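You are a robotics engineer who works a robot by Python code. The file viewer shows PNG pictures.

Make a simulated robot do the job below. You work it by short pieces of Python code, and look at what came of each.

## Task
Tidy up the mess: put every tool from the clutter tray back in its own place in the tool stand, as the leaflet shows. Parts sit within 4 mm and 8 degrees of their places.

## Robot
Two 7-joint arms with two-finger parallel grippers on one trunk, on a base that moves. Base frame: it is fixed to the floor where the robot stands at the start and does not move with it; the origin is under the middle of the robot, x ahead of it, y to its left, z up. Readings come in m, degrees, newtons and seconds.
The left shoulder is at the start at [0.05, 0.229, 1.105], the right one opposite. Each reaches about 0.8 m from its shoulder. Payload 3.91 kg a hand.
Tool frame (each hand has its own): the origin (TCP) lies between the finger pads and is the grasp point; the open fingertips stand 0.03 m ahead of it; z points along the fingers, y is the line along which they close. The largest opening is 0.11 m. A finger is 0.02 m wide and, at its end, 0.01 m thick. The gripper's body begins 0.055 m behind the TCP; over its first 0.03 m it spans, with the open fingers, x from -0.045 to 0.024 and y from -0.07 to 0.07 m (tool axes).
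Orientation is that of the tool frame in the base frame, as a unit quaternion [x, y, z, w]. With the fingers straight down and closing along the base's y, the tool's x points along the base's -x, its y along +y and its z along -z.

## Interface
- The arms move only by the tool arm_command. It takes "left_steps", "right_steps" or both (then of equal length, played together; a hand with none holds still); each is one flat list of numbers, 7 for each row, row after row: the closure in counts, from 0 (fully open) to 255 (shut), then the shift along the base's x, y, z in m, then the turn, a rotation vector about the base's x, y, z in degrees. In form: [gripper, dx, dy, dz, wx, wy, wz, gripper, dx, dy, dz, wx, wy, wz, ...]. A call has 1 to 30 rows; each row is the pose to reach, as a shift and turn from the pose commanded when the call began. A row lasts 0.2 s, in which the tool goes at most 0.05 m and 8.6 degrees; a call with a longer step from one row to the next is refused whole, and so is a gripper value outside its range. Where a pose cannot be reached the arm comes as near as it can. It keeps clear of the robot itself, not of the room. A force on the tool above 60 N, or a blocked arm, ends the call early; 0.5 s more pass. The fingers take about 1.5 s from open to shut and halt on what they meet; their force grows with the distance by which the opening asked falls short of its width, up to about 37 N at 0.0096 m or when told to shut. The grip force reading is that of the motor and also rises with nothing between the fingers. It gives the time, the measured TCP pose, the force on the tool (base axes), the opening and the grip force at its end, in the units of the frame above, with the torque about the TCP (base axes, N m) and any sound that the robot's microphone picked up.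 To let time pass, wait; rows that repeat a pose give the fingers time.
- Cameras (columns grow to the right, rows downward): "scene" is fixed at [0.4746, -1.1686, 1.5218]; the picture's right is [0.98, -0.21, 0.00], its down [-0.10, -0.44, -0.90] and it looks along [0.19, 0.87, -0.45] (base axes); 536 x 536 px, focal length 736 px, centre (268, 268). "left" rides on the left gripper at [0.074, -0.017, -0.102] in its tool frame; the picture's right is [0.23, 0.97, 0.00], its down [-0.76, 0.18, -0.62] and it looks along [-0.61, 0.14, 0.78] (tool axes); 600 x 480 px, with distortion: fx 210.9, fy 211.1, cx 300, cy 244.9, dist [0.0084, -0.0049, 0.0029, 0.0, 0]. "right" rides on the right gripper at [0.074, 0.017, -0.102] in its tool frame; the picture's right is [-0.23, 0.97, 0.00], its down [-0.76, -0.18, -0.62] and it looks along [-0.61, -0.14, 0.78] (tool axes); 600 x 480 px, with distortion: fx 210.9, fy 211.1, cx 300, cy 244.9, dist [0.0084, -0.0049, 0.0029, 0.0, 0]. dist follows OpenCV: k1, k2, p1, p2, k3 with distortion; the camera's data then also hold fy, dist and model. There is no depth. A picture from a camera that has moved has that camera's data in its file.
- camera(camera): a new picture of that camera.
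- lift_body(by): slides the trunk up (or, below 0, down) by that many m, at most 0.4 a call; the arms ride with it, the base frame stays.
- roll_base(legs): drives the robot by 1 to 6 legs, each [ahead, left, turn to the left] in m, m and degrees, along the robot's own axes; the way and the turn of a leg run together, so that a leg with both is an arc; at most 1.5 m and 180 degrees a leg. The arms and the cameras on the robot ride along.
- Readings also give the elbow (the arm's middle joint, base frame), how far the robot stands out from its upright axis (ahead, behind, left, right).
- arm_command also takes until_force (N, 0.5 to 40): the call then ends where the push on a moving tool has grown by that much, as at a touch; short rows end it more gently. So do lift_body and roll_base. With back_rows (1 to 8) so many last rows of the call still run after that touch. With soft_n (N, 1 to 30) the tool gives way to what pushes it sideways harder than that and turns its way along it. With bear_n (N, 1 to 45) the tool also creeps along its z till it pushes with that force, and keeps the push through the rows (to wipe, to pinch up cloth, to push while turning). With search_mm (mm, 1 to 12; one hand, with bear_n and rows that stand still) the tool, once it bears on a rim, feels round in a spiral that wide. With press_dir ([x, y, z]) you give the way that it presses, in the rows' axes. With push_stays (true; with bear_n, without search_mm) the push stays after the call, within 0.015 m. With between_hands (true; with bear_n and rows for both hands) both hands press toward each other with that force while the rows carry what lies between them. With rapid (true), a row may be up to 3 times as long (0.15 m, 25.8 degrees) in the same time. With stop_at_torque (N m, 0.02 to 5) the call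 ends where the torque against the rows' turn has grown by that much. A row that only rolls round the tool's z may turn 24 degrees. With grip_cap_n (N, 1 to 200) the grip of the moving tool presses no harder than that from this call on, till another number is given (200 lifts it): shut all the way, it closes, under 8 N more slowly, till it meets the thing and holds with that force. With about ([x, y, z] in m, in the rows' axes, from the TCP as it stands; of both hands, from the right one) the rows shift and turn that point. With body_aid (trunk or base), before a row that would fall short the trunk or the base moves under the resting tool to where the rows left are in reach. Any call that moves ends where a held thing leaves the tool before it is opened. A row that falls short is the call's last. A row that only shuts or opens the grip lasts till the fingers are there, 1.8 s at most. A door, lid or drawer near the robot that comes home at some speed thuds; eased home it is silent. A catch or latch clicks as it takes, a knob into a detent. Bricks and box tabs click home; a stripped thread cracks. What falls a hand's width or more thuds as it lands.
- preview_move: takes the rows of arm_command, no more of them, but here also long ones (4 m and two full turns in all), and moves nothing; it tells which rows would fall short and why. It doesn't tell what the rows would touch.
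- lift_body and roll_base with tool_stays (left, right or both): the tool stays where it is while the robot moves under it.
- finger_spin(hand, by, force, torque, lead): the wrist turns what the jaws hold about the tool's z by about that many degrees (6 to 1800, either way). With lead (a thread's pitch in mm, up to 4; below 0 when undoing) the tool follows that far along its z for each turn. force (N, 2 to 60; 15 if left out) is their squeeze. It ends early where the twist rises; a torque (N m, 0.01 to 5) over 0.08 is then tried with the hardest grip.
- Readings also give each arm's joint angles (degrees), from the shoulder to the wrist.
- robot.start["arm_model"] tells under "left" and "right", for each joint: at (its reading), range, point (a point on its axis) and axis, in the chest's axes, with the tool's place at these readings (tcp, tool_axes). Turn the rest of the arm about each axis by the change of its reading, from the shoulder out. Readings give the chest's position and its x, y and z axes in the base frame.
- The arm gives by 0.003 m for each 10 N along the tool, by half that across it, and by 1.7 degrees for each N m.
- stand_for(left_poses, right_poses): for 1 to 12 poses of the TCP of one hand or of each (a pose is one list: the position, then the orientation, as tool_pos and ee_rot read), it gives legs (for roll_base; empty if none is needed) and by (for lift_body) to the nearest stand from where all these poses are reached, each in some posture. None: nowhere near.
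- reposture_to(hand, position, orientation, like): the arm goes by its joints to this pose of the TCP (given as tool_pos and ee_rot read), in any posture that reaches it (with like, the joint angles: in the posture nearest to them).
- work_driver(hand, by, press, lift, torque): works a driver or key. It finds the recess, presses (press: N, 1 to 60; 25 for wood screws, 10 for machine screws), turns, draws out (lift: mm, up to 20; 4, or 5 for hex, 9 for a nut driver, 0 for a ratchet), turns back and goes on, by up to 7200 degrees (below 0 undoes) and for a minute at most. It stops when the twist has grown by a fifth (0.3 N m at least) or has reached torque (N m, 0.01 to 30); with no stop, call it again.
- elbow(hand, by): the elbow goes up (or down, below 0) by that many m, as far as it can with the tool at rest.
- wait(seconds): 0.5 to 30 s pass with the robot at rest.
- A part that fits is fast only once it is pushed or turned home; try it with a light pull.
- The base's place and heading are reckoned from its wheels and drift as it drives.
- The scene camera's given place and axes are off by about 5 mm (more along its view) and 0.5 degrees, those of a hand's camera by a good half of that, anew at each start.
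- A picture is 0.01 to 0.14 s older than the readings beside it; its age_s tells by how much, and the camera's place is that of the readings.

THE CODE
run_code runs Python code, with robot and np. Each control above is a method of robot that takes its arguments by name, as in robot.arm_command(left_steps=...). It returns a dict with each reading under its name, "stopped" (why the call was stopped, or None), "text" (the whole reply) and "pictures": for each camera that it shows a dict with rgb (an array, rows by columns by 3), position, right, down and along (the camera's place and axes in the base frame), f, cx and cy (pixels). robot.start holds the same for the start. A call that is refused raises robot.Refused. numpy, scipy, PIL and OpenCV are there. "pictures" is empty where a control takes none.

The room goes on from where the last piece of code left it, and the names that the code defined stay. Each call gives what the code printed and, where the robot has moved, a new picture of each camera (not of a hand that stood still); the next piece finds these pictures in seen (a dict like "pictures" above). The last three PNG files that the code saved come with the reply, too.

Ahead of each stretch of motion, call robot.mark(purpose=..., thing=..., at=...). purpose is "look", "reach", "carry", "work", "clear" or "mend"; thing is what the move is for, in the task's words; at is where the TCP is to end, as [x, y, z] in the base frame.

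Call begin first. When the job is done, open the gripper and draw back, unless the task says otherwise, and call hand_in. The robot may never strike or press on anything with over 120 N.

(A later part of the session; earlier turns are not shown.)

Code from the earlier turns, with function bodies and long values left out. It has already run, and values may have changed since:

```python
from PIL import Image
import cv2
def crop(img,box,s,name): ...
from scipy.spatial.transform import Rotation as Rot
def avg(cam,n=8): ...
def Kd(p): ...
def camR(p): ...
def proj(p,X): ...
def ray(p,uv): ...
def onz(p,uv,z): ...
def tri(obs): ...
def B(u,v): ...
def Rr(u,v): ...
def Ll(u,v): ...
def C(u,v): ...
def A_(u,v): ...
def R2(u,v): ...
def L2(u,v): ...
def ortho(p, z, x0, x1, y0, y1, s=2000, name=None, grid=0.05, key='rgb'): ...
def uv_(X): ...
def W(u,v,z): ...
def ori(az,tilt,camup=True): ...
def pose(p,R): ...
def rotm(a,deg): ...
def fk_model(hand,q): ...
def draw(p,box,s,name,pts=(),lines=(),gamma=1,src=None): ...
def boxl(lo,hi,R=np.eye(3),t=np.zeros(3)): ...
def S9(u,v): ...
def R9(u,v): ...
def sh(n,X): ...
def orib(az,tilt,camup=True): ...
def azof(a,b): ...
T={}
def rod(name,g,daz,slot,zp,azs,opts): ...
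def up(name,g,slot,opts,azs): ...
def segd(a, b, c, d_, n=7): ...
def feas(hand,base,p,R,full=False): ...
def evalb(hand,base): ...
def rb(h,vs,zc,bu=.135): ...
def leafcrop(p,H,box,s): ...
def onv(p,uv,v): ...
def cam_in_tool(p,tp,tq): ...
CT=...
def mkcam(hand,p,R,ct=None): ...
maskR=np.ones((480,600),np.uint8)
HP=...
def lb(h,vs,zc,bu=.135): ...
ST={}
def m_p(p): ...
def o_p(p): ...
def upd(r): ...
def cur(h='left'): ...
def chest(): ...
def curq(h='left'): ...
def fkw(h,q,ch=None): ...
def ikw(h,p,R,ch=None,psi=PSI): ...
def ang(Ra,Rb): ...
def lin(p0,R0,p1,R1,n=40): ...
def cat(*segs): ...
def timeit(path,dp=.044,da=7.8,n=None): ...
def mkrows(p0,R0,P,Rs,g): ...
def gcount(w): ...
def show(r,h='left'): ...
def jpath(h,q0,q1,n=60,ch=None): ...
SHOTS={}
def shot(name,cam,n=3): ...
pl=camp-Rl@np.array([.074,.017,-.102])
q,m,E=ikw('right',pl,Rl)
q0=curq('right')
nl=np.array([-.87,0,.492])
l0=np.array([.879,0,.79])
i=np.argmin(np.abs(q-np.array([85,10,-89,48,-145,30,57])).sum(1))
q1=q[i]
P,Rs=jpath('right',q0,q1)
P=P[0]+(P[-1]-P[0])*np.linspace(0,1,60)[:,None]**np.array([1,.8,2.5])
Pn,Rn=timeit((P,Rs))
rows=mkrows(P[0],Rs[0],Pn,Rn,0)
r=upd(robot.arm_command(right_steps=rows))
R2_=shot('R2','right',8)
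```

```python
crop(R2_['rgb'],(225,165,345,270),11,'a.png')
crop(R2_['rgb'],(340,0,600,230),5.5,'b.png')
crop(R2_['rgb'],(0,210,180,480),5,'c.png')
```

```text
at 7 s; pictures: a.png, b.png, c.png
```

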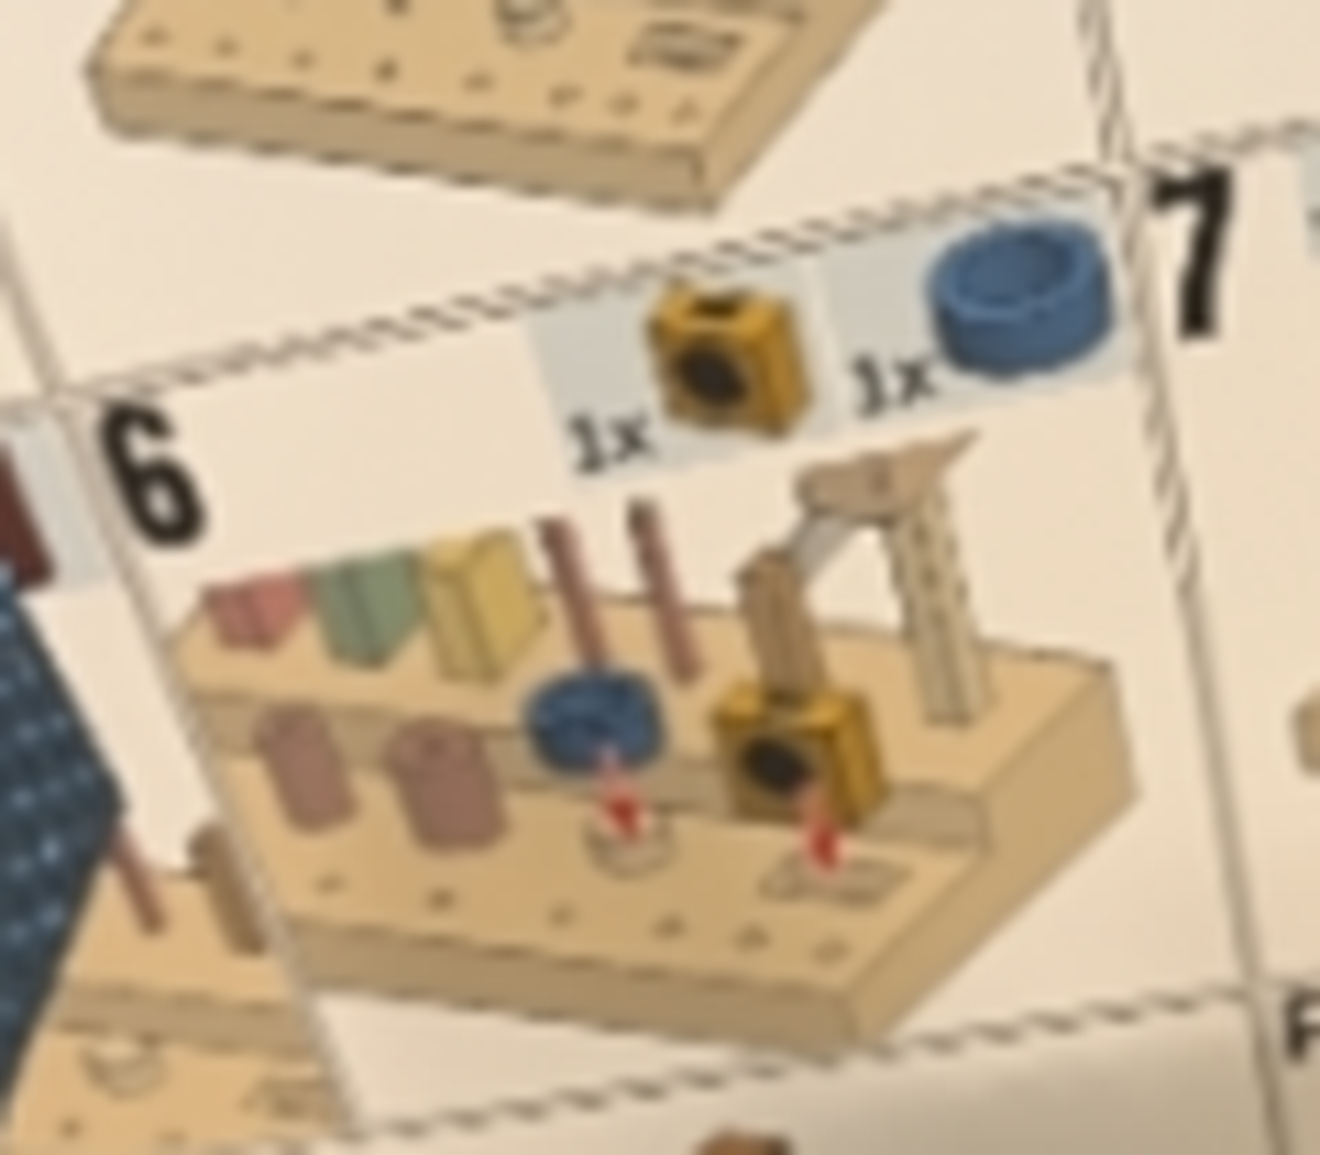

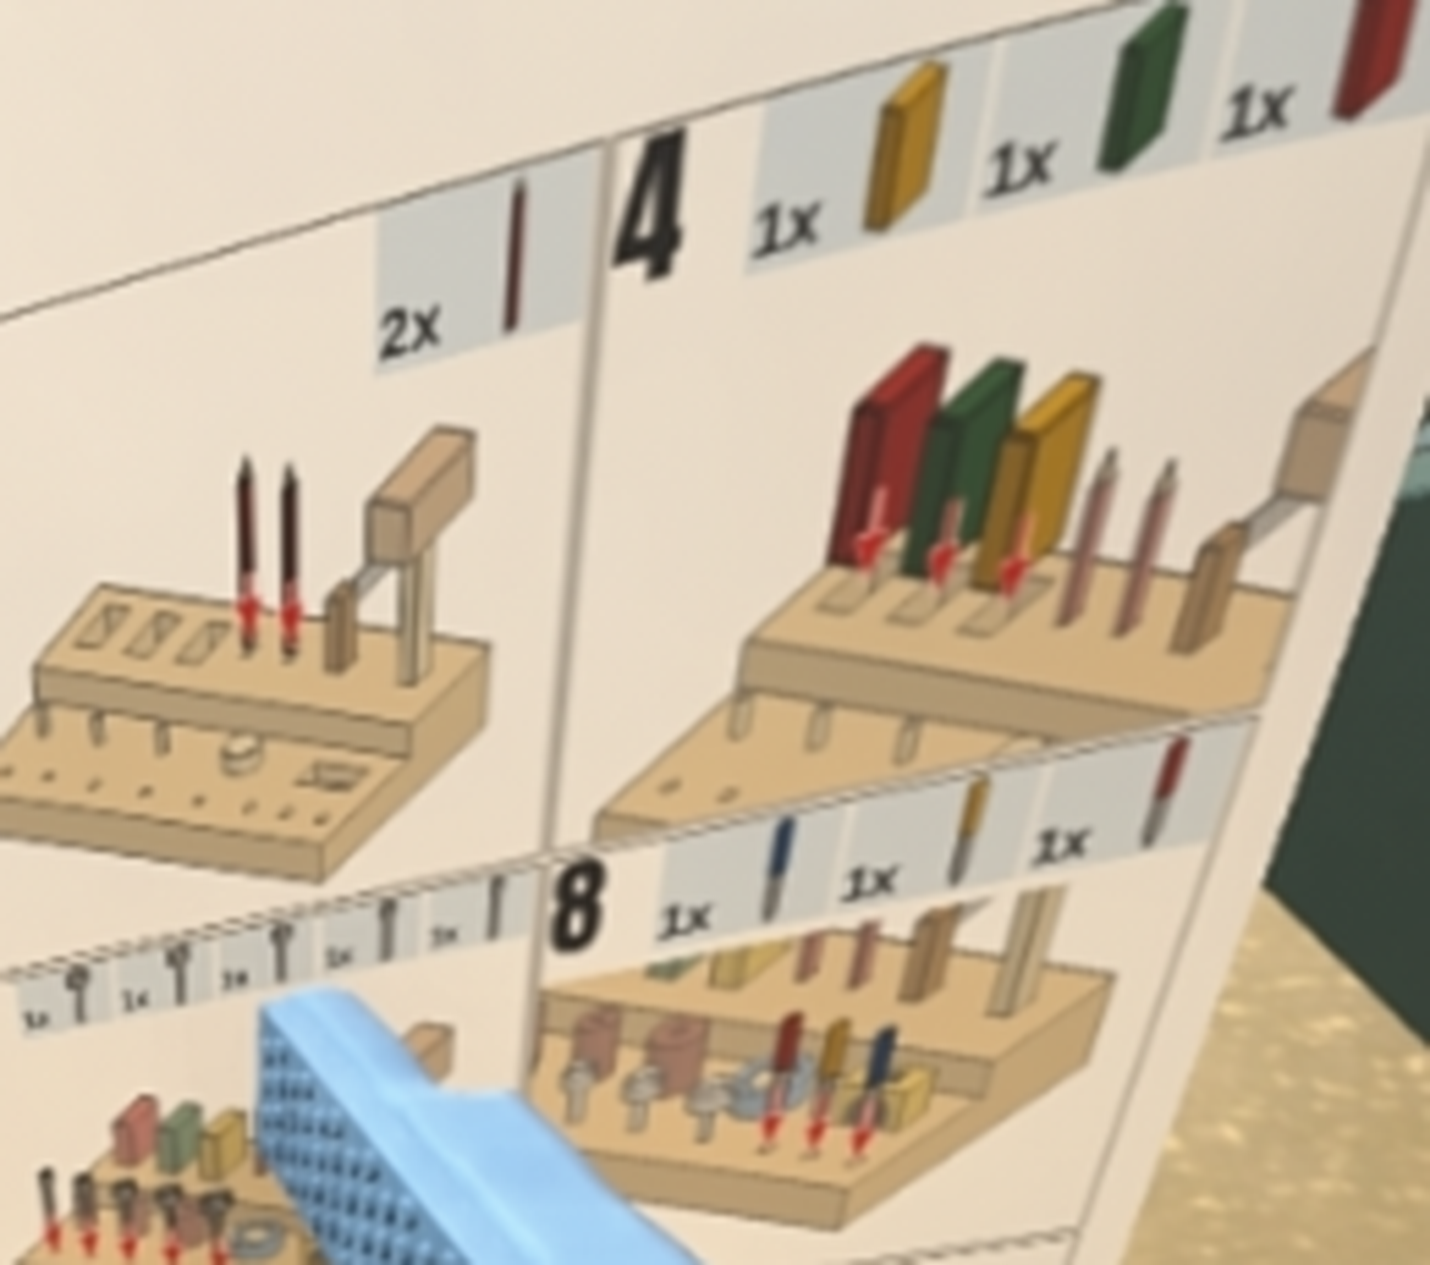

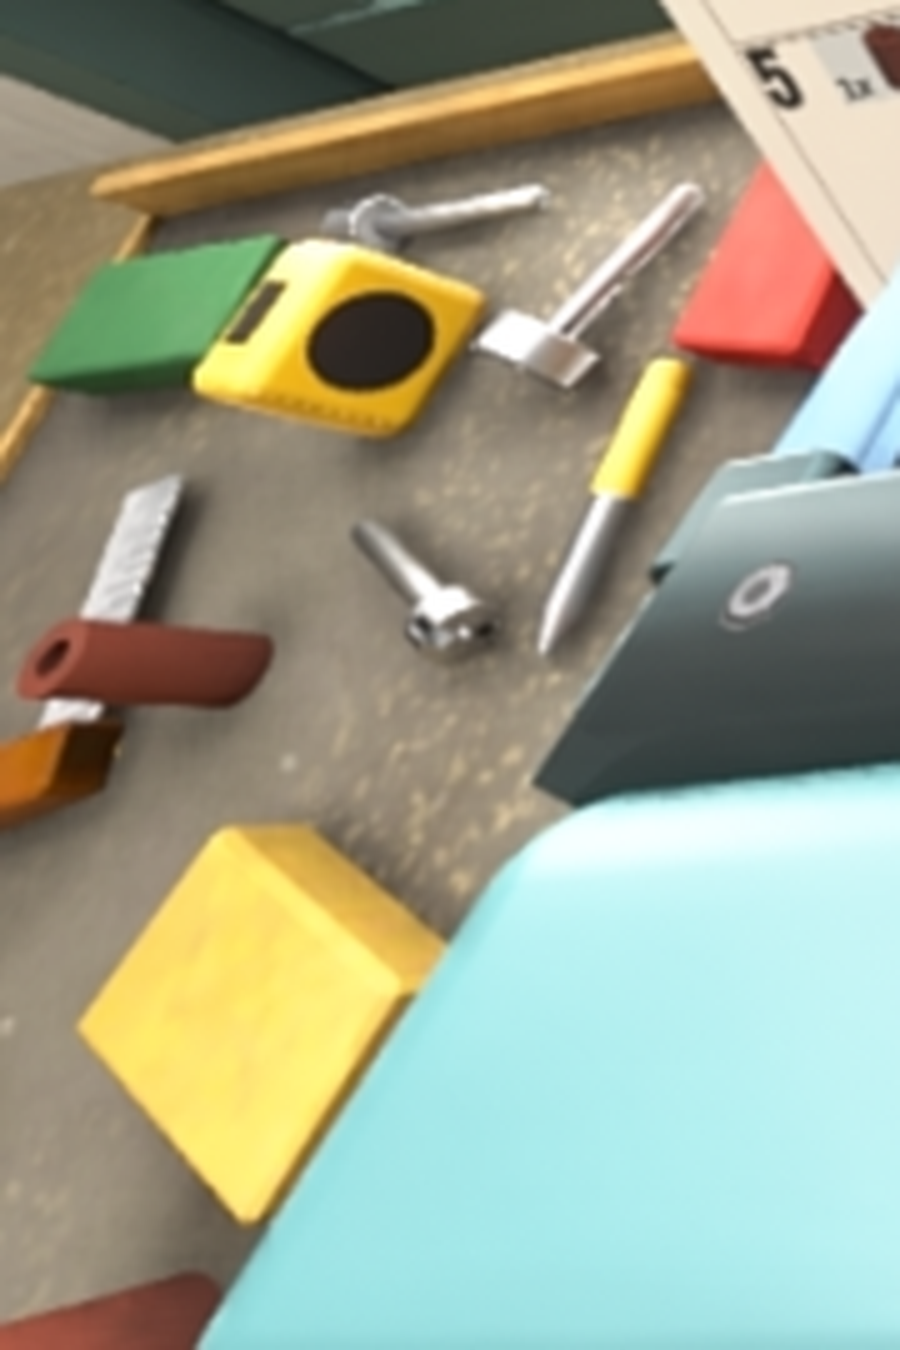

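```python
for k in ('penA_tipdown','penB_tipdown'): T.pop(k,None)
def feasN(base,p,R):
    bu,bv,h,zc=base;Rb=Rz(np.array(float(h)));o=np.array([bu,bv,zc])
    q,m,E=ik('left',Rb.T@(p-o),Rb.T@R);k=(q[:,2]<10)&(E[:,2]+zc>.97) if len(q) else []
    if len(q)==0 or not k.any(): return -1,None
    q=q[k];m=m[k];sc=np.minimum(m,25)-.05*np.abs(q[:,2]+70);i=np.argmax(sc);return m[i],q[i]
for base in [(.14,-.023,-45,1.105),(.14,-.023,-52,1.105),(.14,-.023,-60,1.105),(.14,-.07,-52,1.105),(.14,.02,-52,1.105)]:
    o={}
    for n,L in T.items():
        o[n]=max(min(feasN(base,*pk)[0],max(feasN(base,*pl)[0] for pl in pls)) for pk,pls,info in L)
    print(base,{n:int(b) for n,b in o.items() if b<15})
base=(.14,-.023,-55,1.105)
for n in ('square','mallet','penA_tipup','penB_tipup','yellow','red'):
    for pk,pls,info in T[n]:
        a,qa=feasN(base,*pk);b,qb=feasN(base,*pls[0])
        print(n,int(info[0]),info[1:],int(a),None if qa is None else qa.round().astype(int),int(b),None if qb is None else qb.round().astype(int))
```

```text
(0.14, -0.023, -45, 1.105) {'green': -1, 'b20': -1, 'pyellow': -1, 'dmid': 11}
(0.14, -0.023, -52, 1.105) {'green': -1, 'b20': -1, 'dmid': 11}
(0.14, -0.023, -60, 1.105) {'green': -1, 'b20': -1, 'b15': 14, 'dmid': 13}
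(0.14, -0.07, -52, 1.105) {'green': -1, 'b20': -1, 'pyellow': 11}
(0.14, 0.02, -52, 1.105) {'mallet': 13, 'green': -1, 'b20': -1, 'dmid': 6}
square 101 (True, 45) 28 [ 23  92 -60  59  74 -86 -50] 57 [ 76  35 -68  64  81 -53 -11]
square 101 (False, 20) 44 [ 25 102 -71  61 106 -66 116] 65 [ 68  42 -69  74 -90  21 -19]
square 101 (False, 5) 40 [  4 107 -69  58 -36  54 -86] 65 [ 61  42 -68  73 -26   8 -85]
mallet -13 (True, 45) 26 [-39 108 -97 113 -63 -86  25] 25 [ 88  13 -72  28  91 -55 -26]
mallet -13 (False, 20) 26 [ -36  120  -97  112  -83  -57 -139] 49 [ 77  26 -70  52 -81  27 -28]
mallet -13 (False, 5) 22 [ -43  124  -90  108 -101  -47 -118] 25 [ 72  28 -69  53 138 -14 111]
mallet -13 (True, 20) 26 [-36 120 -97 112 -83 -57  41] 49 [ 77  26 -70  52  99 -27 -28]
penA_tipup 83 (True, 45) 17 [-43 129 -12 126  88 -70   6] 62 [ 75  46 -69  79  82 -52  -6]
penA_tipup 83 (False, 20) 12 [  37  109  -72  132 -105   75  -12] 58 [ 65  53 -70  86 -91  19 -14]
penA_tipup 83 (False, 5) 12 [ 24 121 -68 132  84 -46 158] 59 [ 57  53 -67  84 -13   6 -96]
penB_tipup 180 (True, 45) 18 [ 50  87 -75  83 124 -96  45] 55 [ 75  55 -72  88  84 -50  -4]
penB_tipup 180 (False, 20) 37 [  54   97  -77  105  107  -77 -123] 50 [ 63  61 -71  94 -89  17 -15]
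penB_tipup 180 (False, 5) 27 [  43  103  -69  116   93  -66 -111] 51 [  54   61  -67   92    9    6 -116]
yellow 65 (True, 45) 25 [ 44  97 -77 104  53 -89 -41] 47 [ 71  64 -73  97  85 -46  -5]
yellow -115 (True, 45) 33 [   9  100  -72   57    2   80 -138] 47 [ 71  64 -73  97  85 -46  -5]
red -9 (True, 45) 43 [  37   85  -60   67   59  -30 -128] 33 [ 70  84 -76 111  95 -41 -13]
at 7 s; pictures: none, as the robot has not moved
```

```python
robot.mark(purpose='reach',thing='try square',at=list(map(float,o_p([.535,-.154,1.024]))))
r=upd(robot.roll_base(legs=[[0,0,-41.5]]));show(r,'left');show(r,'right');print(ST['robot x, y, heading'],chest())
for n,c in (('L3','left'),('R3','right')): shot(n,c,4)
```

```text
t 9.3 stop None | p [ 0.5309 -0.1581  1.0239] z [-0.002  0.001 -1.   ] F [0.8 0.1 0.1] T [-0.   -0.02 -0.01] open 0.1098 gf 0.0 q [  83.   62.  -58.  128.  -77.  112. -113.] elb [0.665 0.085 1.096]
t 9.3 stop None | p [ 0.5376 -0.6922  0.9885] z [ 0.693 -0.617 -0.372] F [-0.5 -0.3  0.7] T [ 0.02 -0.    0.01] open 0.1097 gf 0.1 q [  77.    8.  -70.   47. -151.   34.   43.] elb [ 0.13  -0.456  1.042]
[0.1418, 0.0091, -41.8] (array([ 0.1384, -0.0233,  1.1073]), array([[ 0.5679,  0.8231, -0.0003],
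       [-0.8231,  0.5679, -0.0003],
       [-0.0001,  0.0004,  1.    ]]))
at 9 s; pictures: scene, right, left
```

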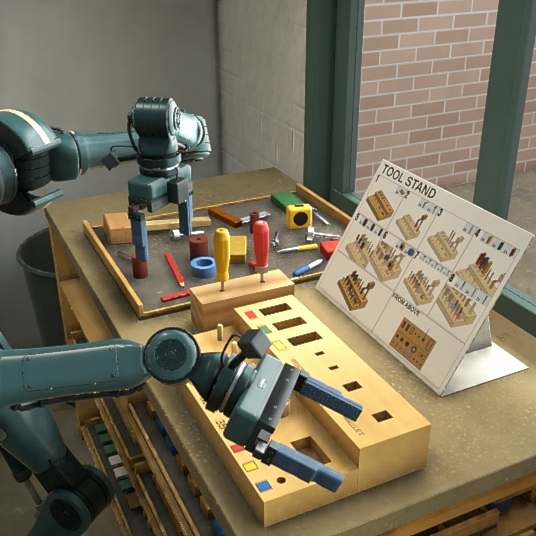

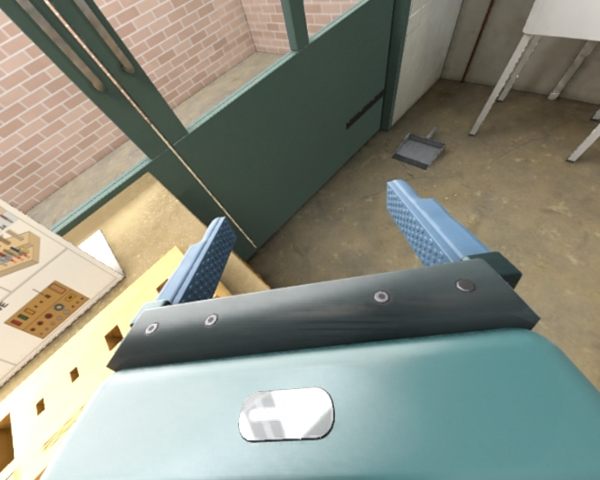

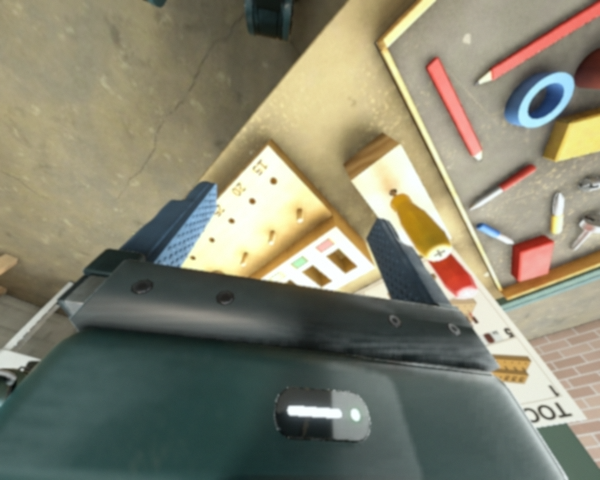

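```python
open('/workdir/runs/start0/vis.py','w').write('''
from scipy import ndimage as ndi
from scipy.optimize import least_squares
maskL=np.ones((480,600),np.uint8)
cv2.fillPoly(maskL,[np.array([(0,480),(0,385),(70,325),(55,298),(100,250),(190,180),(220,178),(220,220),(185,265),(388,292),(363,238),(375,213),(395,215),(455,300),(505,368),(570,480)])],0)
def visible(p,X,m=3):
    q=proj(p,np.asarray(X));Hh,Ww=p['rgb'].shape[:2]
    if not(m<q[0]<Ww-m and m<q[1]<Hh-m): return False
    if p['cam']=='scene': return True
    M=maskL if p['cam']=='left' else maskR
    return M[max(int(q[1])-m,0):int(q[1])+m+1,max(int(q[0])-m,0):int(q[0])+m+1].all()
def patch(p,X,hw,n=61,e1=(1,0,0),e2=(0,1,0)):
    g=np.linspace(hw,-hw,n);G=np.asarray(X)+g[:,None,None]*np.array(e1)+g[None,:,None]*np.array(e2)
    uv=(proj(p,G)-.5).astype(np.float32)
    return cv2.remap(p['rgb'].astype(np.float32),uv[...,0],uv[...,1],cv2.INTER_CUBIC,borderMode=cv2.BORDER_REPLICATE),G
def blob(p,X,r,kind='dark',search=.008):
    X=np.array(X,float)
    def sig(im):
        if kind=='dark': return -im.mean(2)
        if kind=='light': return im.mean(2)
        if kind=='red': return im[...,0]-im[...,1]
        if kind=='green': return im[...,1]-im[...,0]
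        if kind=='blue': return im[...,2]-im[...,0]
    hw=search+2.2*r;im,G=patch(p,X,hw);s=sig(im);px=2*hw/60
    d=ndi.gaussian_filter(s,r*.6/px)-ndi.gaussian_filter(s,r*1.3/px)
    d[np.linalg.norm(G-X,axis=-1)>search]=-1e9;X=G[np.unravel_index(np.argmax(d),d.shape)]
    mmpx=1/min(np.linalg.norm(proj(p,X+[.001,0,0])-proj(p,X)),np.linalg.norm(proj(p,X+[0,.001,0])-proj(p,X)))*.001
    ro=r*1.25+1.3*mmpx
    for it in range(4):
        im,G=patch(p,X,ro*1.3,41);s=sig(im);rr=np.linalg.norm(G-X,axis=-1)
        bg=np.median(s[(rr>ro)&(rr<ro*1.3)]);fg=np.percentile(s[rr<r*.7],70)
        w=np.clip((s-bg)/(fg-bg+1e-6)-.3,0,.4)*(rr<ro)
        if w.sum()<=0: return None
        X=(G*w[...,None]).sum((0,1))/w.sum()
    return proj(p,X),fg-bg,X
def montage(items,name,cols=10,sz=130):
    T_=[]
    for p,uv,lab,hw in items:
        M=np.array([[2*hw/sz,0,uv[0]-hw-.5+hw/sz],[0,2*hw/sz,uv[1]-hw-.5+hw/sz]])
        t=cv2.warpAffine(p['rgb'],M,(sz,sz),flags=cv2.INTER_CUBIC|cv2.WARP_INVERSE_MAP)
        cv2.drawMarker(t,(sz//2,sz//2),(0,255,0),cv2.MARKER_CROSS,9,1);cv2.putText(t,lab,(2,11),0,.4,(0,0,255),1,cv2.LINE_AA);T_.append(t)
    while len(T_)%cols: T_.append(np.zeros((sz,sz,3),np.uint8))
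    Image.fromarray(np.vstack([np.hstack(T_[i:i+cols]) for i in range(0,len(T_),cols)])).save(name)
''')
exec(open('/workdir/runs/start0/vis.py').read())
S=SHOTS['S0']
FEAT={}
for n,p,z,r_,k in [('h15',C(144,306),.829,.005,'dark'),('h20',C(183,362),.829,.005,'dark'),('h25',C(231,428),.829,.005,'dark'),('h30',C(287,506),.829,.005,'dark'),('h35',C(352,597),.829,.005,'dark'),
 ('pr',C(418,690),.829,.006,'dark'),('py',C(470,763),.829,.006,'dark'),('pb',C(525,840),.829,.006,'dark'),('lr',C(351,711),.829,.011,'red'),('lb',C(454,864),.829,.011,'blue'),
 ('LR',C(403,180),.867,.014,'red'),('LG',C(457,239),.867,.014,'green'),('p1',C(678,333),.867,.008,'dark'),('p2',C(734,390),.867,.008,'dark'),
 ('dm',B(347,425),.849,.005,'dark'),('db',B(643,345),.849,.005,'dark'),('ds',B(922,215),.849,.005,'dark'),('spot',B(447,610),.799,.004,'light')]:
    FEAT[n]=dict(X=onz(S,p,z),r=r_,kind=k)
OBS={}
def detect(shots,feats=None,search=.009,name='a.png',minc=25):
    items=[]
    for sn in shots:
        p=SHOTS[sn]
        for n in feats or FEAT:
            f=FEAT[n]
            if not visible(p,f['X']): continue
            b=blob(p,f['X'],f['r'],f['kind'],search)
            if b is None or b[1]<minc: continue
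            OBS[sn,n]=b[0];sc_=np.linalg.norm(proj(p,f['X']+[.001,.001,0])-proj(p,f['X']))
            items.append((p,b[0],sn+' '+n,max(8,f['r']*2200*sc_)))
    if name and items: montage(items,name,12,110)
detect(['S0','R0','L0','R1','L1','R2','L3','R3'])
```

```text
at 9 s; pictures: a.png
```

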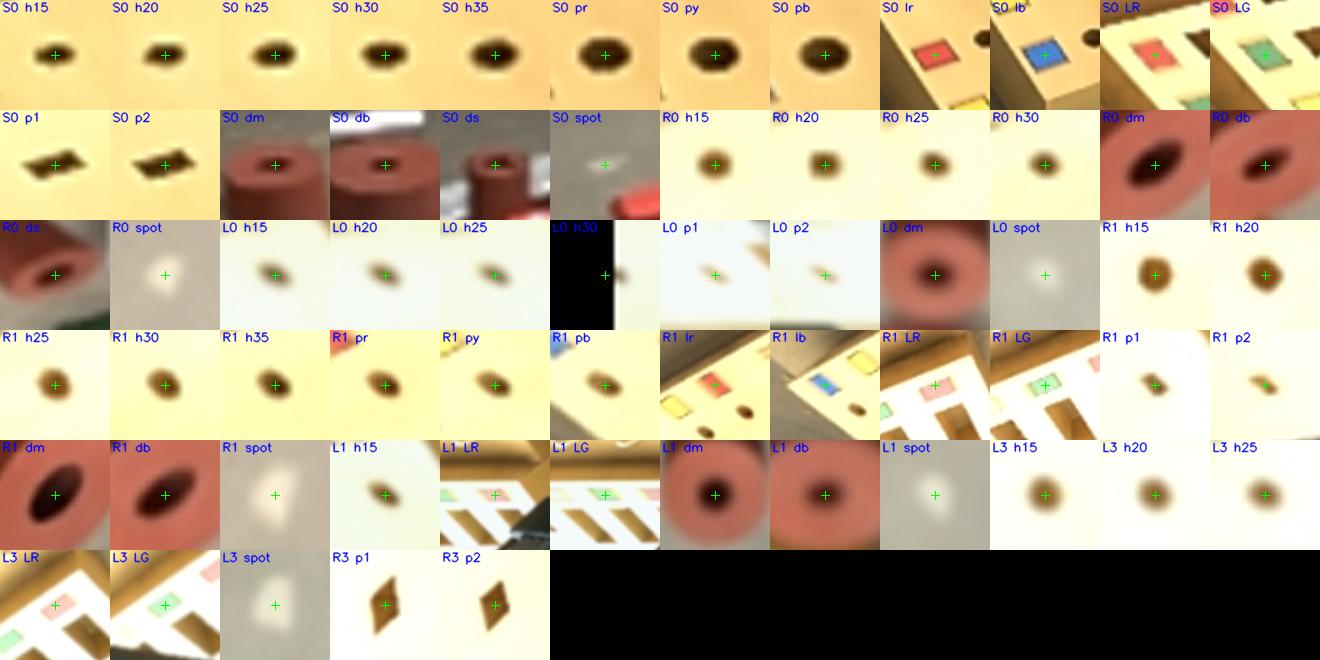

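```python
open('/workdir/runs/start0/ba.py','w').write('''
def rv(w): return Rot.from_rotvec(w).as_matrix()
def shotcam(sn,cal=None):
    cal=cal or CAL;p=SHOTS[sn]
    if p['cam']=='scene':
        c=cal['scene'];M=rv(c[3:])@SC0[1]
        return dict(f=736.3,cx=268.,cy=268.,position=SC0[0]+c[:3],right=M[:,0],down=M[:,1],along=M[:,2])
    tp,tR=shottool(sn,cal);return mkcam(p['cam'],tp,tR,handeye(p['cam'],cal))
def handeye(h,cal=None):
    c=(cal or CAL)[h];return CT0[h][0]+c[:3],rv(c[3:])@CT0[h][1]
def stancech(k,cal=None):
    s=(cal or CAL)['st',k];return s[:3],Rz(np.array(np.degrees(s[3])))
def shottool(sn,cal=None):
    cal=cal or CAL;p=SHOTS[sn];tp,tR,_,_=fkw(p['cam'],p['q'],stancech(p['stance'],cal));d=cal.get(('sh',sn),np.zeros(6))
    return tp+d[:3],rv(d[3:])@tR
def applycal():
    for sn in SHOTS: SHOTS[sn].update(shotcam(sn))
def ba(verbose=True,free=None):
    from scipy.sparse import lil_matrix
    pri={'scene':(np.zeros(6),np.array([.006]*3+[.009]*3))}
    for h in ('left','right'): pri[h]=(np.zeros(6),np.array([.003]*3+[.006]*3))
    for k,(m,s) in STANCE.items(): pri['st',k]=(m,s)
    used=sorted({s for s,n in OBS})
    for sn in used:
        if SHOTS[sn]['cam']!='scene': pri['sh',sn]=(np.zeros(6),np.array([SIGP]*3+[SIGR]*3))
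    fs=sorted({n for s,n in OBS})
    for n in fs: pri['f',n]=(FEAT[n].setdefault('X0',FEAT[n]['X'].copy()),np.array([.05,.05,.02]))
    for g,(z,L) in PLANES.items(): pri['pl',g]=(np.array([z]),np.array([.02]))
    for k,(m,s) in pri.items(): CAL.setdefault(k,m.copy())
    keys=[k for k in pri if free is None or k in free];off=np.cumsum([0]+[len(pri[k][0]) for k in keys])
    sig=np.concatenate([pri[k][1] for k in keys]);mu=np.concatenate([pri[k][0] for k in keys])
    bys={sn:[n for s,n in OBS if s==sn] for sn in used}
    def unpack(x):
        c=dict(CAL);v=mu+x*sig
        for i,k in enumerate(keys): c[k]=v[off[i]:off[i+1]]
        return c
    def rs(sn,c):
        ns=bys[sn];w=np.array([1/FEAT[n].get('sig',.3) for n in ns])[:,None]
        return ((proj(shotcam(sn,c),np.array([c['f',n] for n in ns]))-np.array([OBS[sn,n] for n in ns]))*w).ravel()
    def rp(c): return np.array([(c['f',n][2]-c['pl',g][0])/.0002 for g,(z,L) in PLANES.items() for n in L if n in fs])
    dep={sn:set([SHOTS[sn]['cam'],('sh',sn),('st',SHOTS[sn].get('stance'))]+[('f',n) for n in bys[sn]]) for sn in used}
    x=(np.concatenate([CAL[k] for k in keys])-mu)/sig
    for it in range(4):
        c=unpack(x);R_=[rs(sn,c) for sn in used]+[rp(c)];ro=np.cumsum([0]+[len(a) for a in R_]);J=np.zeros((ro[-1],len(x)))
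        for i,k in enumerate(keys):
            for j in range(off[i+1]-off[i]):
                c2=dict(c);c2[k]=c[k].copy();c2[k][j]+=1e-6;f=sig[off[i]+j]/1e-6
                for a,sn in enumerate(used):
                    if k in dep[sn]: J[ro[a]:ro[a+1],off[i]+j]=(rs(sn,c2)-R_[a])*f
                if k[0] in ('f','pl'): J[ro[-2]:,off[i]+j]=(rp(c2)-R_[-1])*f
        r=np.concatenate(R_);w=1/np.sqrt(np.maximum(1,np.abs(r)/2))
        A=(J*w[:,None]).T@(J*w[:,None])+np.eye(len(x));x=x-np.linalg.solve(A,(J*w[:,None]).T@(r*w)+x)
    c=unpack(x);CAL.update(c);sd=np.sqrt(np.diag(np.linalg.inv(A)))*sig
    global SD;SD={k:sd[off[i]:off[i+1]] for i,k in enumerate(keys)}
    for n in fs: FEAT[n]['X']=CAL['f',n].copy()
    applycal()
    if verbose:
        for k in keys:
            if k in ('scene','left','right'): print(k,(CAL[k][:3]*1e3).round(1),np.degrees(CAL[k][3:]).round(2),'sd',(SD[k][:3]*1e3).round(1),np.degrees(SD[k][3:]).round(2))
            if k[0]=='st': print(k,((CAL[k]-pri[k][0])[:3]*1e3).round(1),np.degrees((CAL[k]-pri[k][0])[3]).round(2))
            if k[0]=='pl': print(k,CAL[k],SD[k])
        print({sn:round(float(np.sqrt(np.mean(rs(sn,c)**2))),1) for sn in used})
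        print('bad',[(sn,n,e.round(1)) for sn in used for n,e in zip(bys[sn],rs(sn,c).reshape(-1,2)) if np.abs(e).max()>2.5])
''')
exec(open('/workdir/runs/start0/ba.py').read())
SC0=(SHOTS['S0']['position'].copy(),camR(SHOTS['S0']))
CT0={'left':(np.array([.074,-.017,-.102]),CT['left'][1]),'right':(np.array([.074,.017,-.102]),CT['right'][1])}
for sn,k in dict(L0=0,R0=0,L1=1,R1=1,R2=1,L3=2,R3=2).items(): SHOTS[sn]['stance']=k
def st(u,v,h,s=1): return np.array([u,v,1.105,np.radians(h)]),np.array([.004*s,.004*s,.0002*s,.008*s])+1e-6
STANCE={0:st(0,0,-13.6),1:st(.139,-.0225,-13.6),2:st(.139,-.0235,-55.3,0)}
PLANES={'low':(.829,['h15','h20','h25','h30','h35','pr','py','pb','lr','lb']),'up':(.867,['LR','LG','p1','p2']),'drum':(.849,['dm','db','ds'])}
SIGP=.0003;SIGR=.0012;CAL={}
OBS.pop(('L0','h30'))
FEAT['spot']['sig']=.5
FEAT['disc']=dict(X=np.array([.984,.21,.8295]),sig=.5)
OBS['S0','disc']=np.array(S9(950,350));OBS['R0','disc']=np.array(R9(327,783));OBS['R2','disc']=np.array((372/5,210+341/5));OBS['R2','ds']=np.array((52/5,210+657/5))
ba()
for n in FEAT: print(n,FEAT[n]['X'],(SD['f',n]*1e3).round(1))
```

```text
scene [ 7.4  1.9 -6.5] [ 0.04  0.07 -0.1 ] sd [2.8 3.2 3.1] [0.1  0.15 0.16]
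left [ 0.5 -0.9 -1.7] [-0.45  0.06  0.03] sd [1.8 1.8 1.7] [0.12 0.16 0.14]
right [ 0.5 -3.2 -0.8] [ 0.26 -0.04  0.33] sd [1.4 1.4 1.6] [0.09 0.13 0.13]
('st', 0) [ 2.5  0.6 -0. ] 0.28
('st', 1) [ 1.4  1.5 -0. ] 0.5
('st', 2) [-0. -0.  0.] -0.0
('pl', 'low') [0.8273] [0.0021]
('pl', 'up') [0.8614] [0.0021]
('pl', 'drum') [0.8416] [0.0023]
{'L0': 0.2, 'L1': 0.8, 'L3': 0.9, 'R0': 0.2, 'R1': 0.9, 'R2': 0.2, 'R3': 0.2, 'S0': 0.6}
bad [('R1', 'LR', array([2. , 4.4]))]
h15 [ 0.5394 -0.2146  0.8274] [1.5 1.6 2.2]
h20 [ 0.5394 -0.2625  0.8273] [1.4 1.5 2.2]
h25 [ 0.5394 -0.3156  0.8273] [1.4 1.4 2.2]
h30 [ 0.5391 -0.3738  0.8273] [1.4 1.3 2.2]
h35 [ 0.539  -0.4368  0.8273] [1.4 1.2 2.2]
pr [ 0.5388 -0.4949  0.8273] [1.5 1.2 2.2]
py [ 0.5388 -0.537   0.8273] [1.5 1.2 2.2]
pb [ 0.5386 -0.579   0.8273] [1.5 1.2 2.2]
lr [ 0.5126 -0.4949  0.8274] [1.4 1.2 2.2]
lb [ 0.5124 -0.579   0.8274] [1.5 1.2 2.2]
LR [ 0.6597 -0.2199  0.8613] [1.7 1.7 2.1]
LG [ 0.6611 -0.2748  0.8616] [1.7 1.6 2.1]
p1 [ 0.7093 -0.3799  0.8614] [1.8 1.4 2.1]
p2 [ 0.7089 -0.4247  0.8614] [1.8 1.3 2.1]
dm [0.569  0.15   0.8416] [2.1 2.9 2.3]
db [0.7129 0.1709 0.8416] [2.3 3.1 2.3]
ds [0.8882 0.2522 0.8416] [2.8 3.8 2.3]
spot [0.5811 0.0602 0.7915] [1.9 2.6 2.5]
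disc [0.9927 0.2108 0.8234] [3.4 4.2 2.6]
at 9 s; pictures: none, as the robot has not moved
```

```python
shot('S3','scene',3);applycal()
def handboxes(h,w):
    t,Rc=CT0[h];B_=[]
    for s in (-1,1):
        B_.append((np.array([0,s*(w/2+.005),.018]),np.eye(3),np.array([.01,.005,.012])))
        B_.append((np.array([0,s*(w/2+.0075),-.0245]),np.eye(3),np.array([.011,.0075,.0305])))
    B_.append((np.array([.002,0,-.065]),np.eye(3),np.array([.022,.07,.01])))
    B_.append((np.array([.002,0,-.093]),np.eye(3),np.array([.022,.06,.018])))
    B_.append((np.array([-.033,0,-.085]),np.eye(3),np.array([.012,.028,.025])))
    B_.append((t-Rc[:,2]*.016,Rc,np.array([.018,.018,.016])))
    B_.append((np.array([0,0,-.14]),np.eye(3),np.array([.034,.034,.03])))
    B_.append((np.array([0,0,-.19]),np.eye(3),np.array([.045,.045,.038])))
    return B_
def blines(B_,p=np.zeros(3),R=np.eye(3)): return sum([boxl(-hs,hs,R@Rb,p+R@c) for c,Rb,hs in B_],[])
pL,RL=shottool('L3');pR,RR=shottool('R3')
a=draw(SHOTS['S3'],(90,85,220,275),5.5,None,lines=blines(handboxes('left',.11),pL,RL),gamma=.7)
b=draw(SHOTS['S3'],(90,85,220,275),5.5,None,gamma=.7)
Image.fromarray(np.hstack([a,b])).save('a.png')
draw(SHOTS['S3'],(140,315,380,505),5.5,'b.png',lines=blines(handboxes('right',.11),pR,RR),gamma=.7)
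draw(SHOTS['L3'],(40,160,520,380),3.2,'c.png',lines=blines(handboxes('left',.11)[:5],pL,RL),gamma=.7);
```

```text
at 9 s; pictures: a.png, b.png, c.png
```

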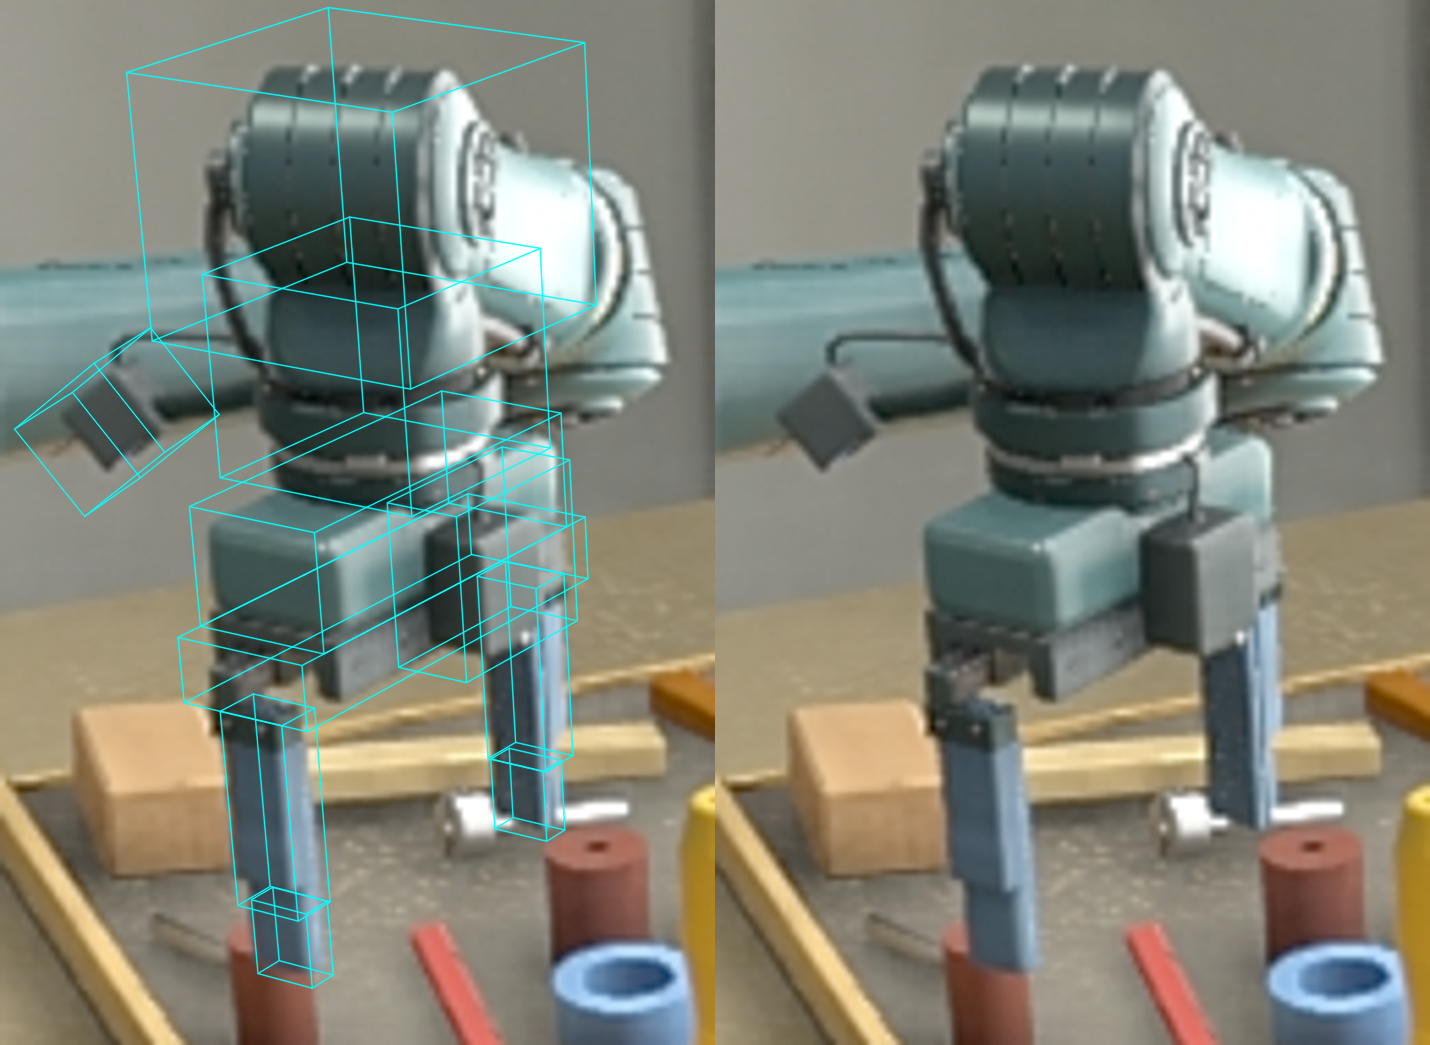

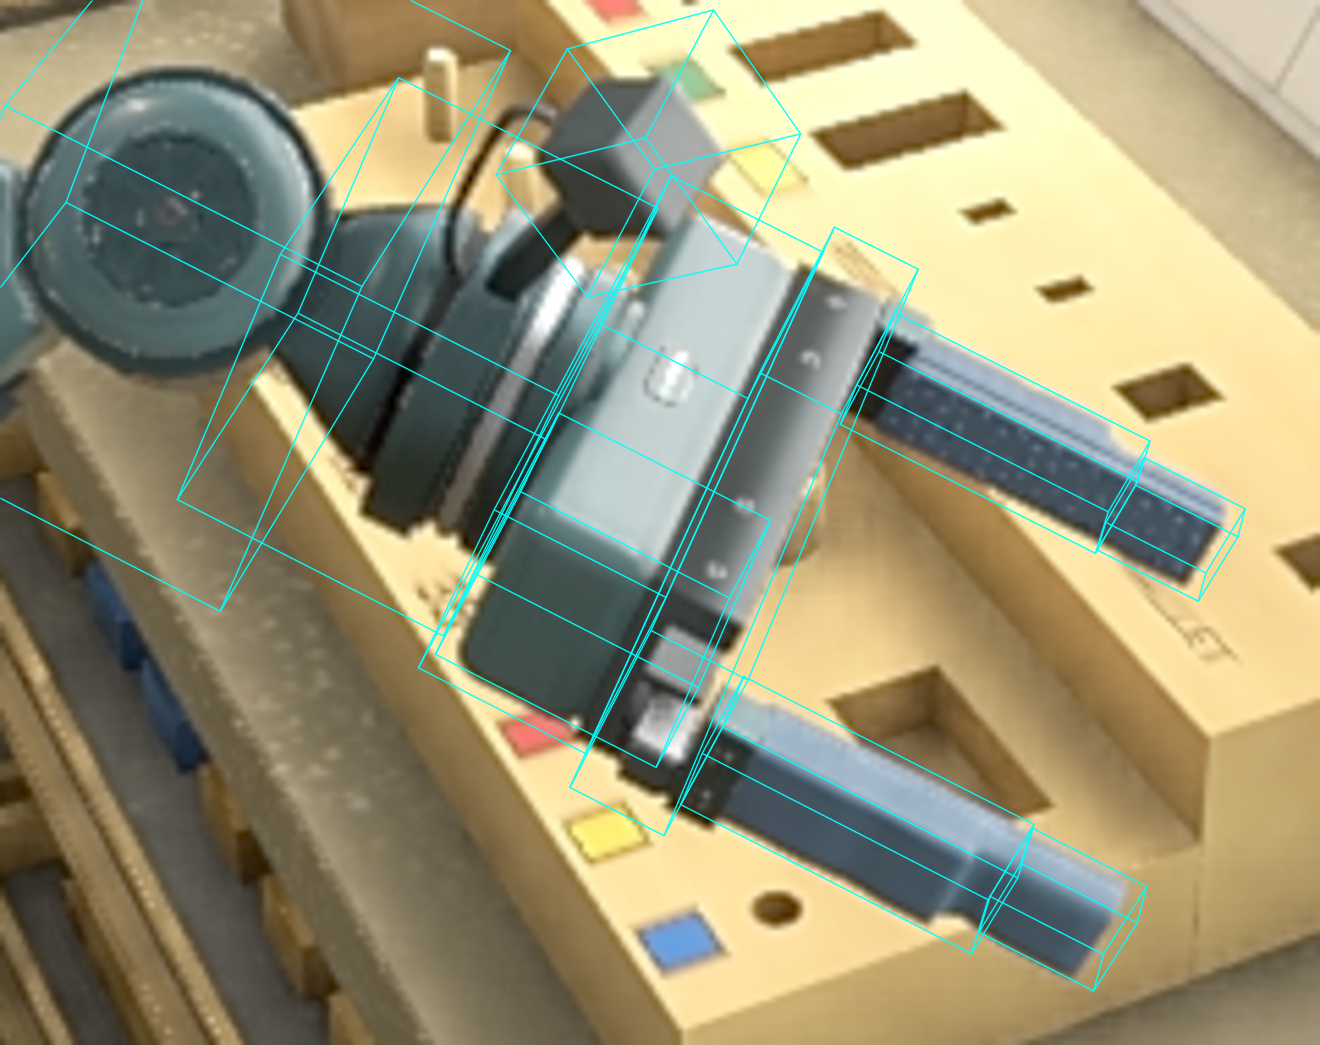

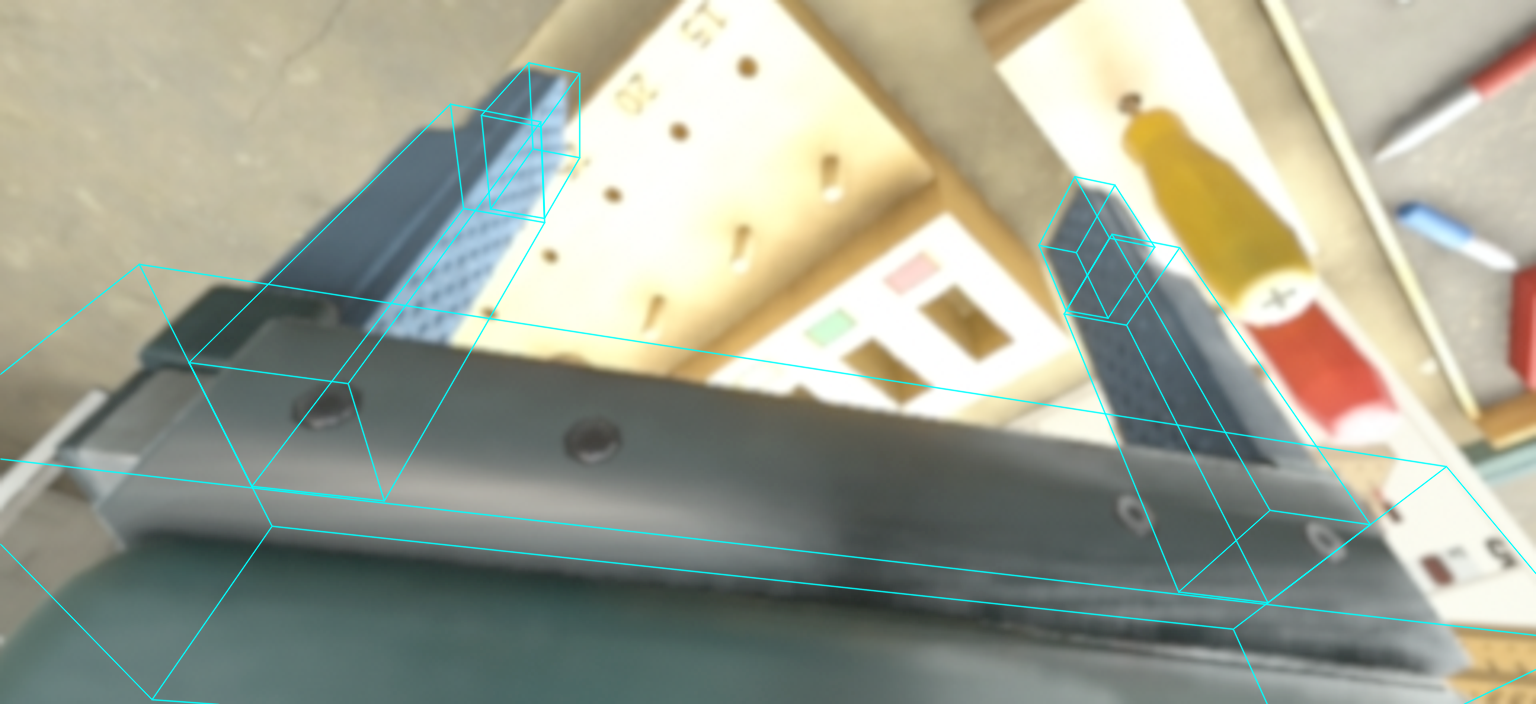

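```python
def tiles(items,name,cols=4,sz=330):
    T_=[]
    for p,c,hw in items:
        box=(int(c[0]-hw),int(c[1]-hw),int(c[0]+hw),int(c[1]+hw));s=sz/(2*hw)
        t=np.array(Image.fromarray(p['rgb']).crop(box).resize((sz,sz),Image.BICUBIC));t=(255*(t/255.)**.7).astype(np.uint8)
        for k in range(box[0],box[2]):
            if k%5==0: x=int((k-box[0])*s);cv2.line(t,(x,0),(x,6),(255,0,0),1);cv2.putText(t,str(k),(x-10,16),0,.35,(255,0,0),1)
        for k in range(box[1],box[3]):
            if k%5==0: y=int((k-box[1])*s);cv2.line(t,(0,y),(6,y),(255,0,0),1);cv2.putText(t,str(k),(8,y+4),0,.35,(255,0,0),1)
        T_.append(t)
    while len(T_)%cols: T_.append(np.zeros((sz,sz,3),np.uint8))
    Image.fromarray(np.vstack([np.hstack(T_[i:i+cols]) for i in range(0,len(T_),cols)])).save(name)
tiles([(SHOTS['L1'],(205,200),25),(SHOTS['L0'],(380,235),25),(SHOTS['R2'],(225,235),25),(SHOTS['R2'],(400,200),25)],'a.png',2,600)
def pixblob(p,c,rad,sgn):
    c=np.array(c,float);im=p['rgb'].astype(float).mean(2)*sgn;yy,xx=np.mgrid[:im.shape[0],:im.shape[1]]+.5
    for i in range(5):
        d=np.hypot(xx-c[0],yy-c[1]);bg=np.median(im[(d>rad)&(d<rad+2)]);fg=np.percentile(im[d<rad],85)
        w=ndi.binary_fill_holes((im>(bg+fg)/2)&(d<rad)).astype(float);c=np.array([(w*xx).sum(),(w*yy).sum()])/w.sum()
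    return c
SCR={'left':[pixblob(SHOTS['L1'],c,r_,-1) for c,r_ in (((141,287),14),((225,298),12),((394,321),10),((454,329),10))],
 'right':[pixblob(SHOTS['R2'],c,r_,1) for c,r_ in (((152,328),10),((211,320),10),((382,296),11),((465,286),13))]}
SCS=[pixblob(SHOTS['S3'],(140+u/5.5,315+v/5.5),3,1) for u,v in ((836,301),(811,358),(745,505),(717,569))]
print(SCR,SCS)
montage([(SHOTS['L1'],c,'',18) for c in SCR['left']]+[(SHOTS['R2'],c,'',18) for c in SCR['right']]+[(SHOTS['S3'],c,'',6) for c in SCS],'b.png',4,150)
```

```text
{'left': [array([143.4692, 286.0744]), array([225.6702, 296.7128]), array([394.1055, 320.7752]), array([452.4596, 328.8535])], 'right': [array([151.3505, 314.5841]), array([209.7069, 305.7529]), array([380.2195, 291.3252]), array([463.6636, 276.3216])]} [array([294.5, 370.9]), array([291.0556, 381.9444]), array([277.8, 408.2]), array([271.3889, 419.5   ])]
at 9 s; pictures: a.png, b.png
```

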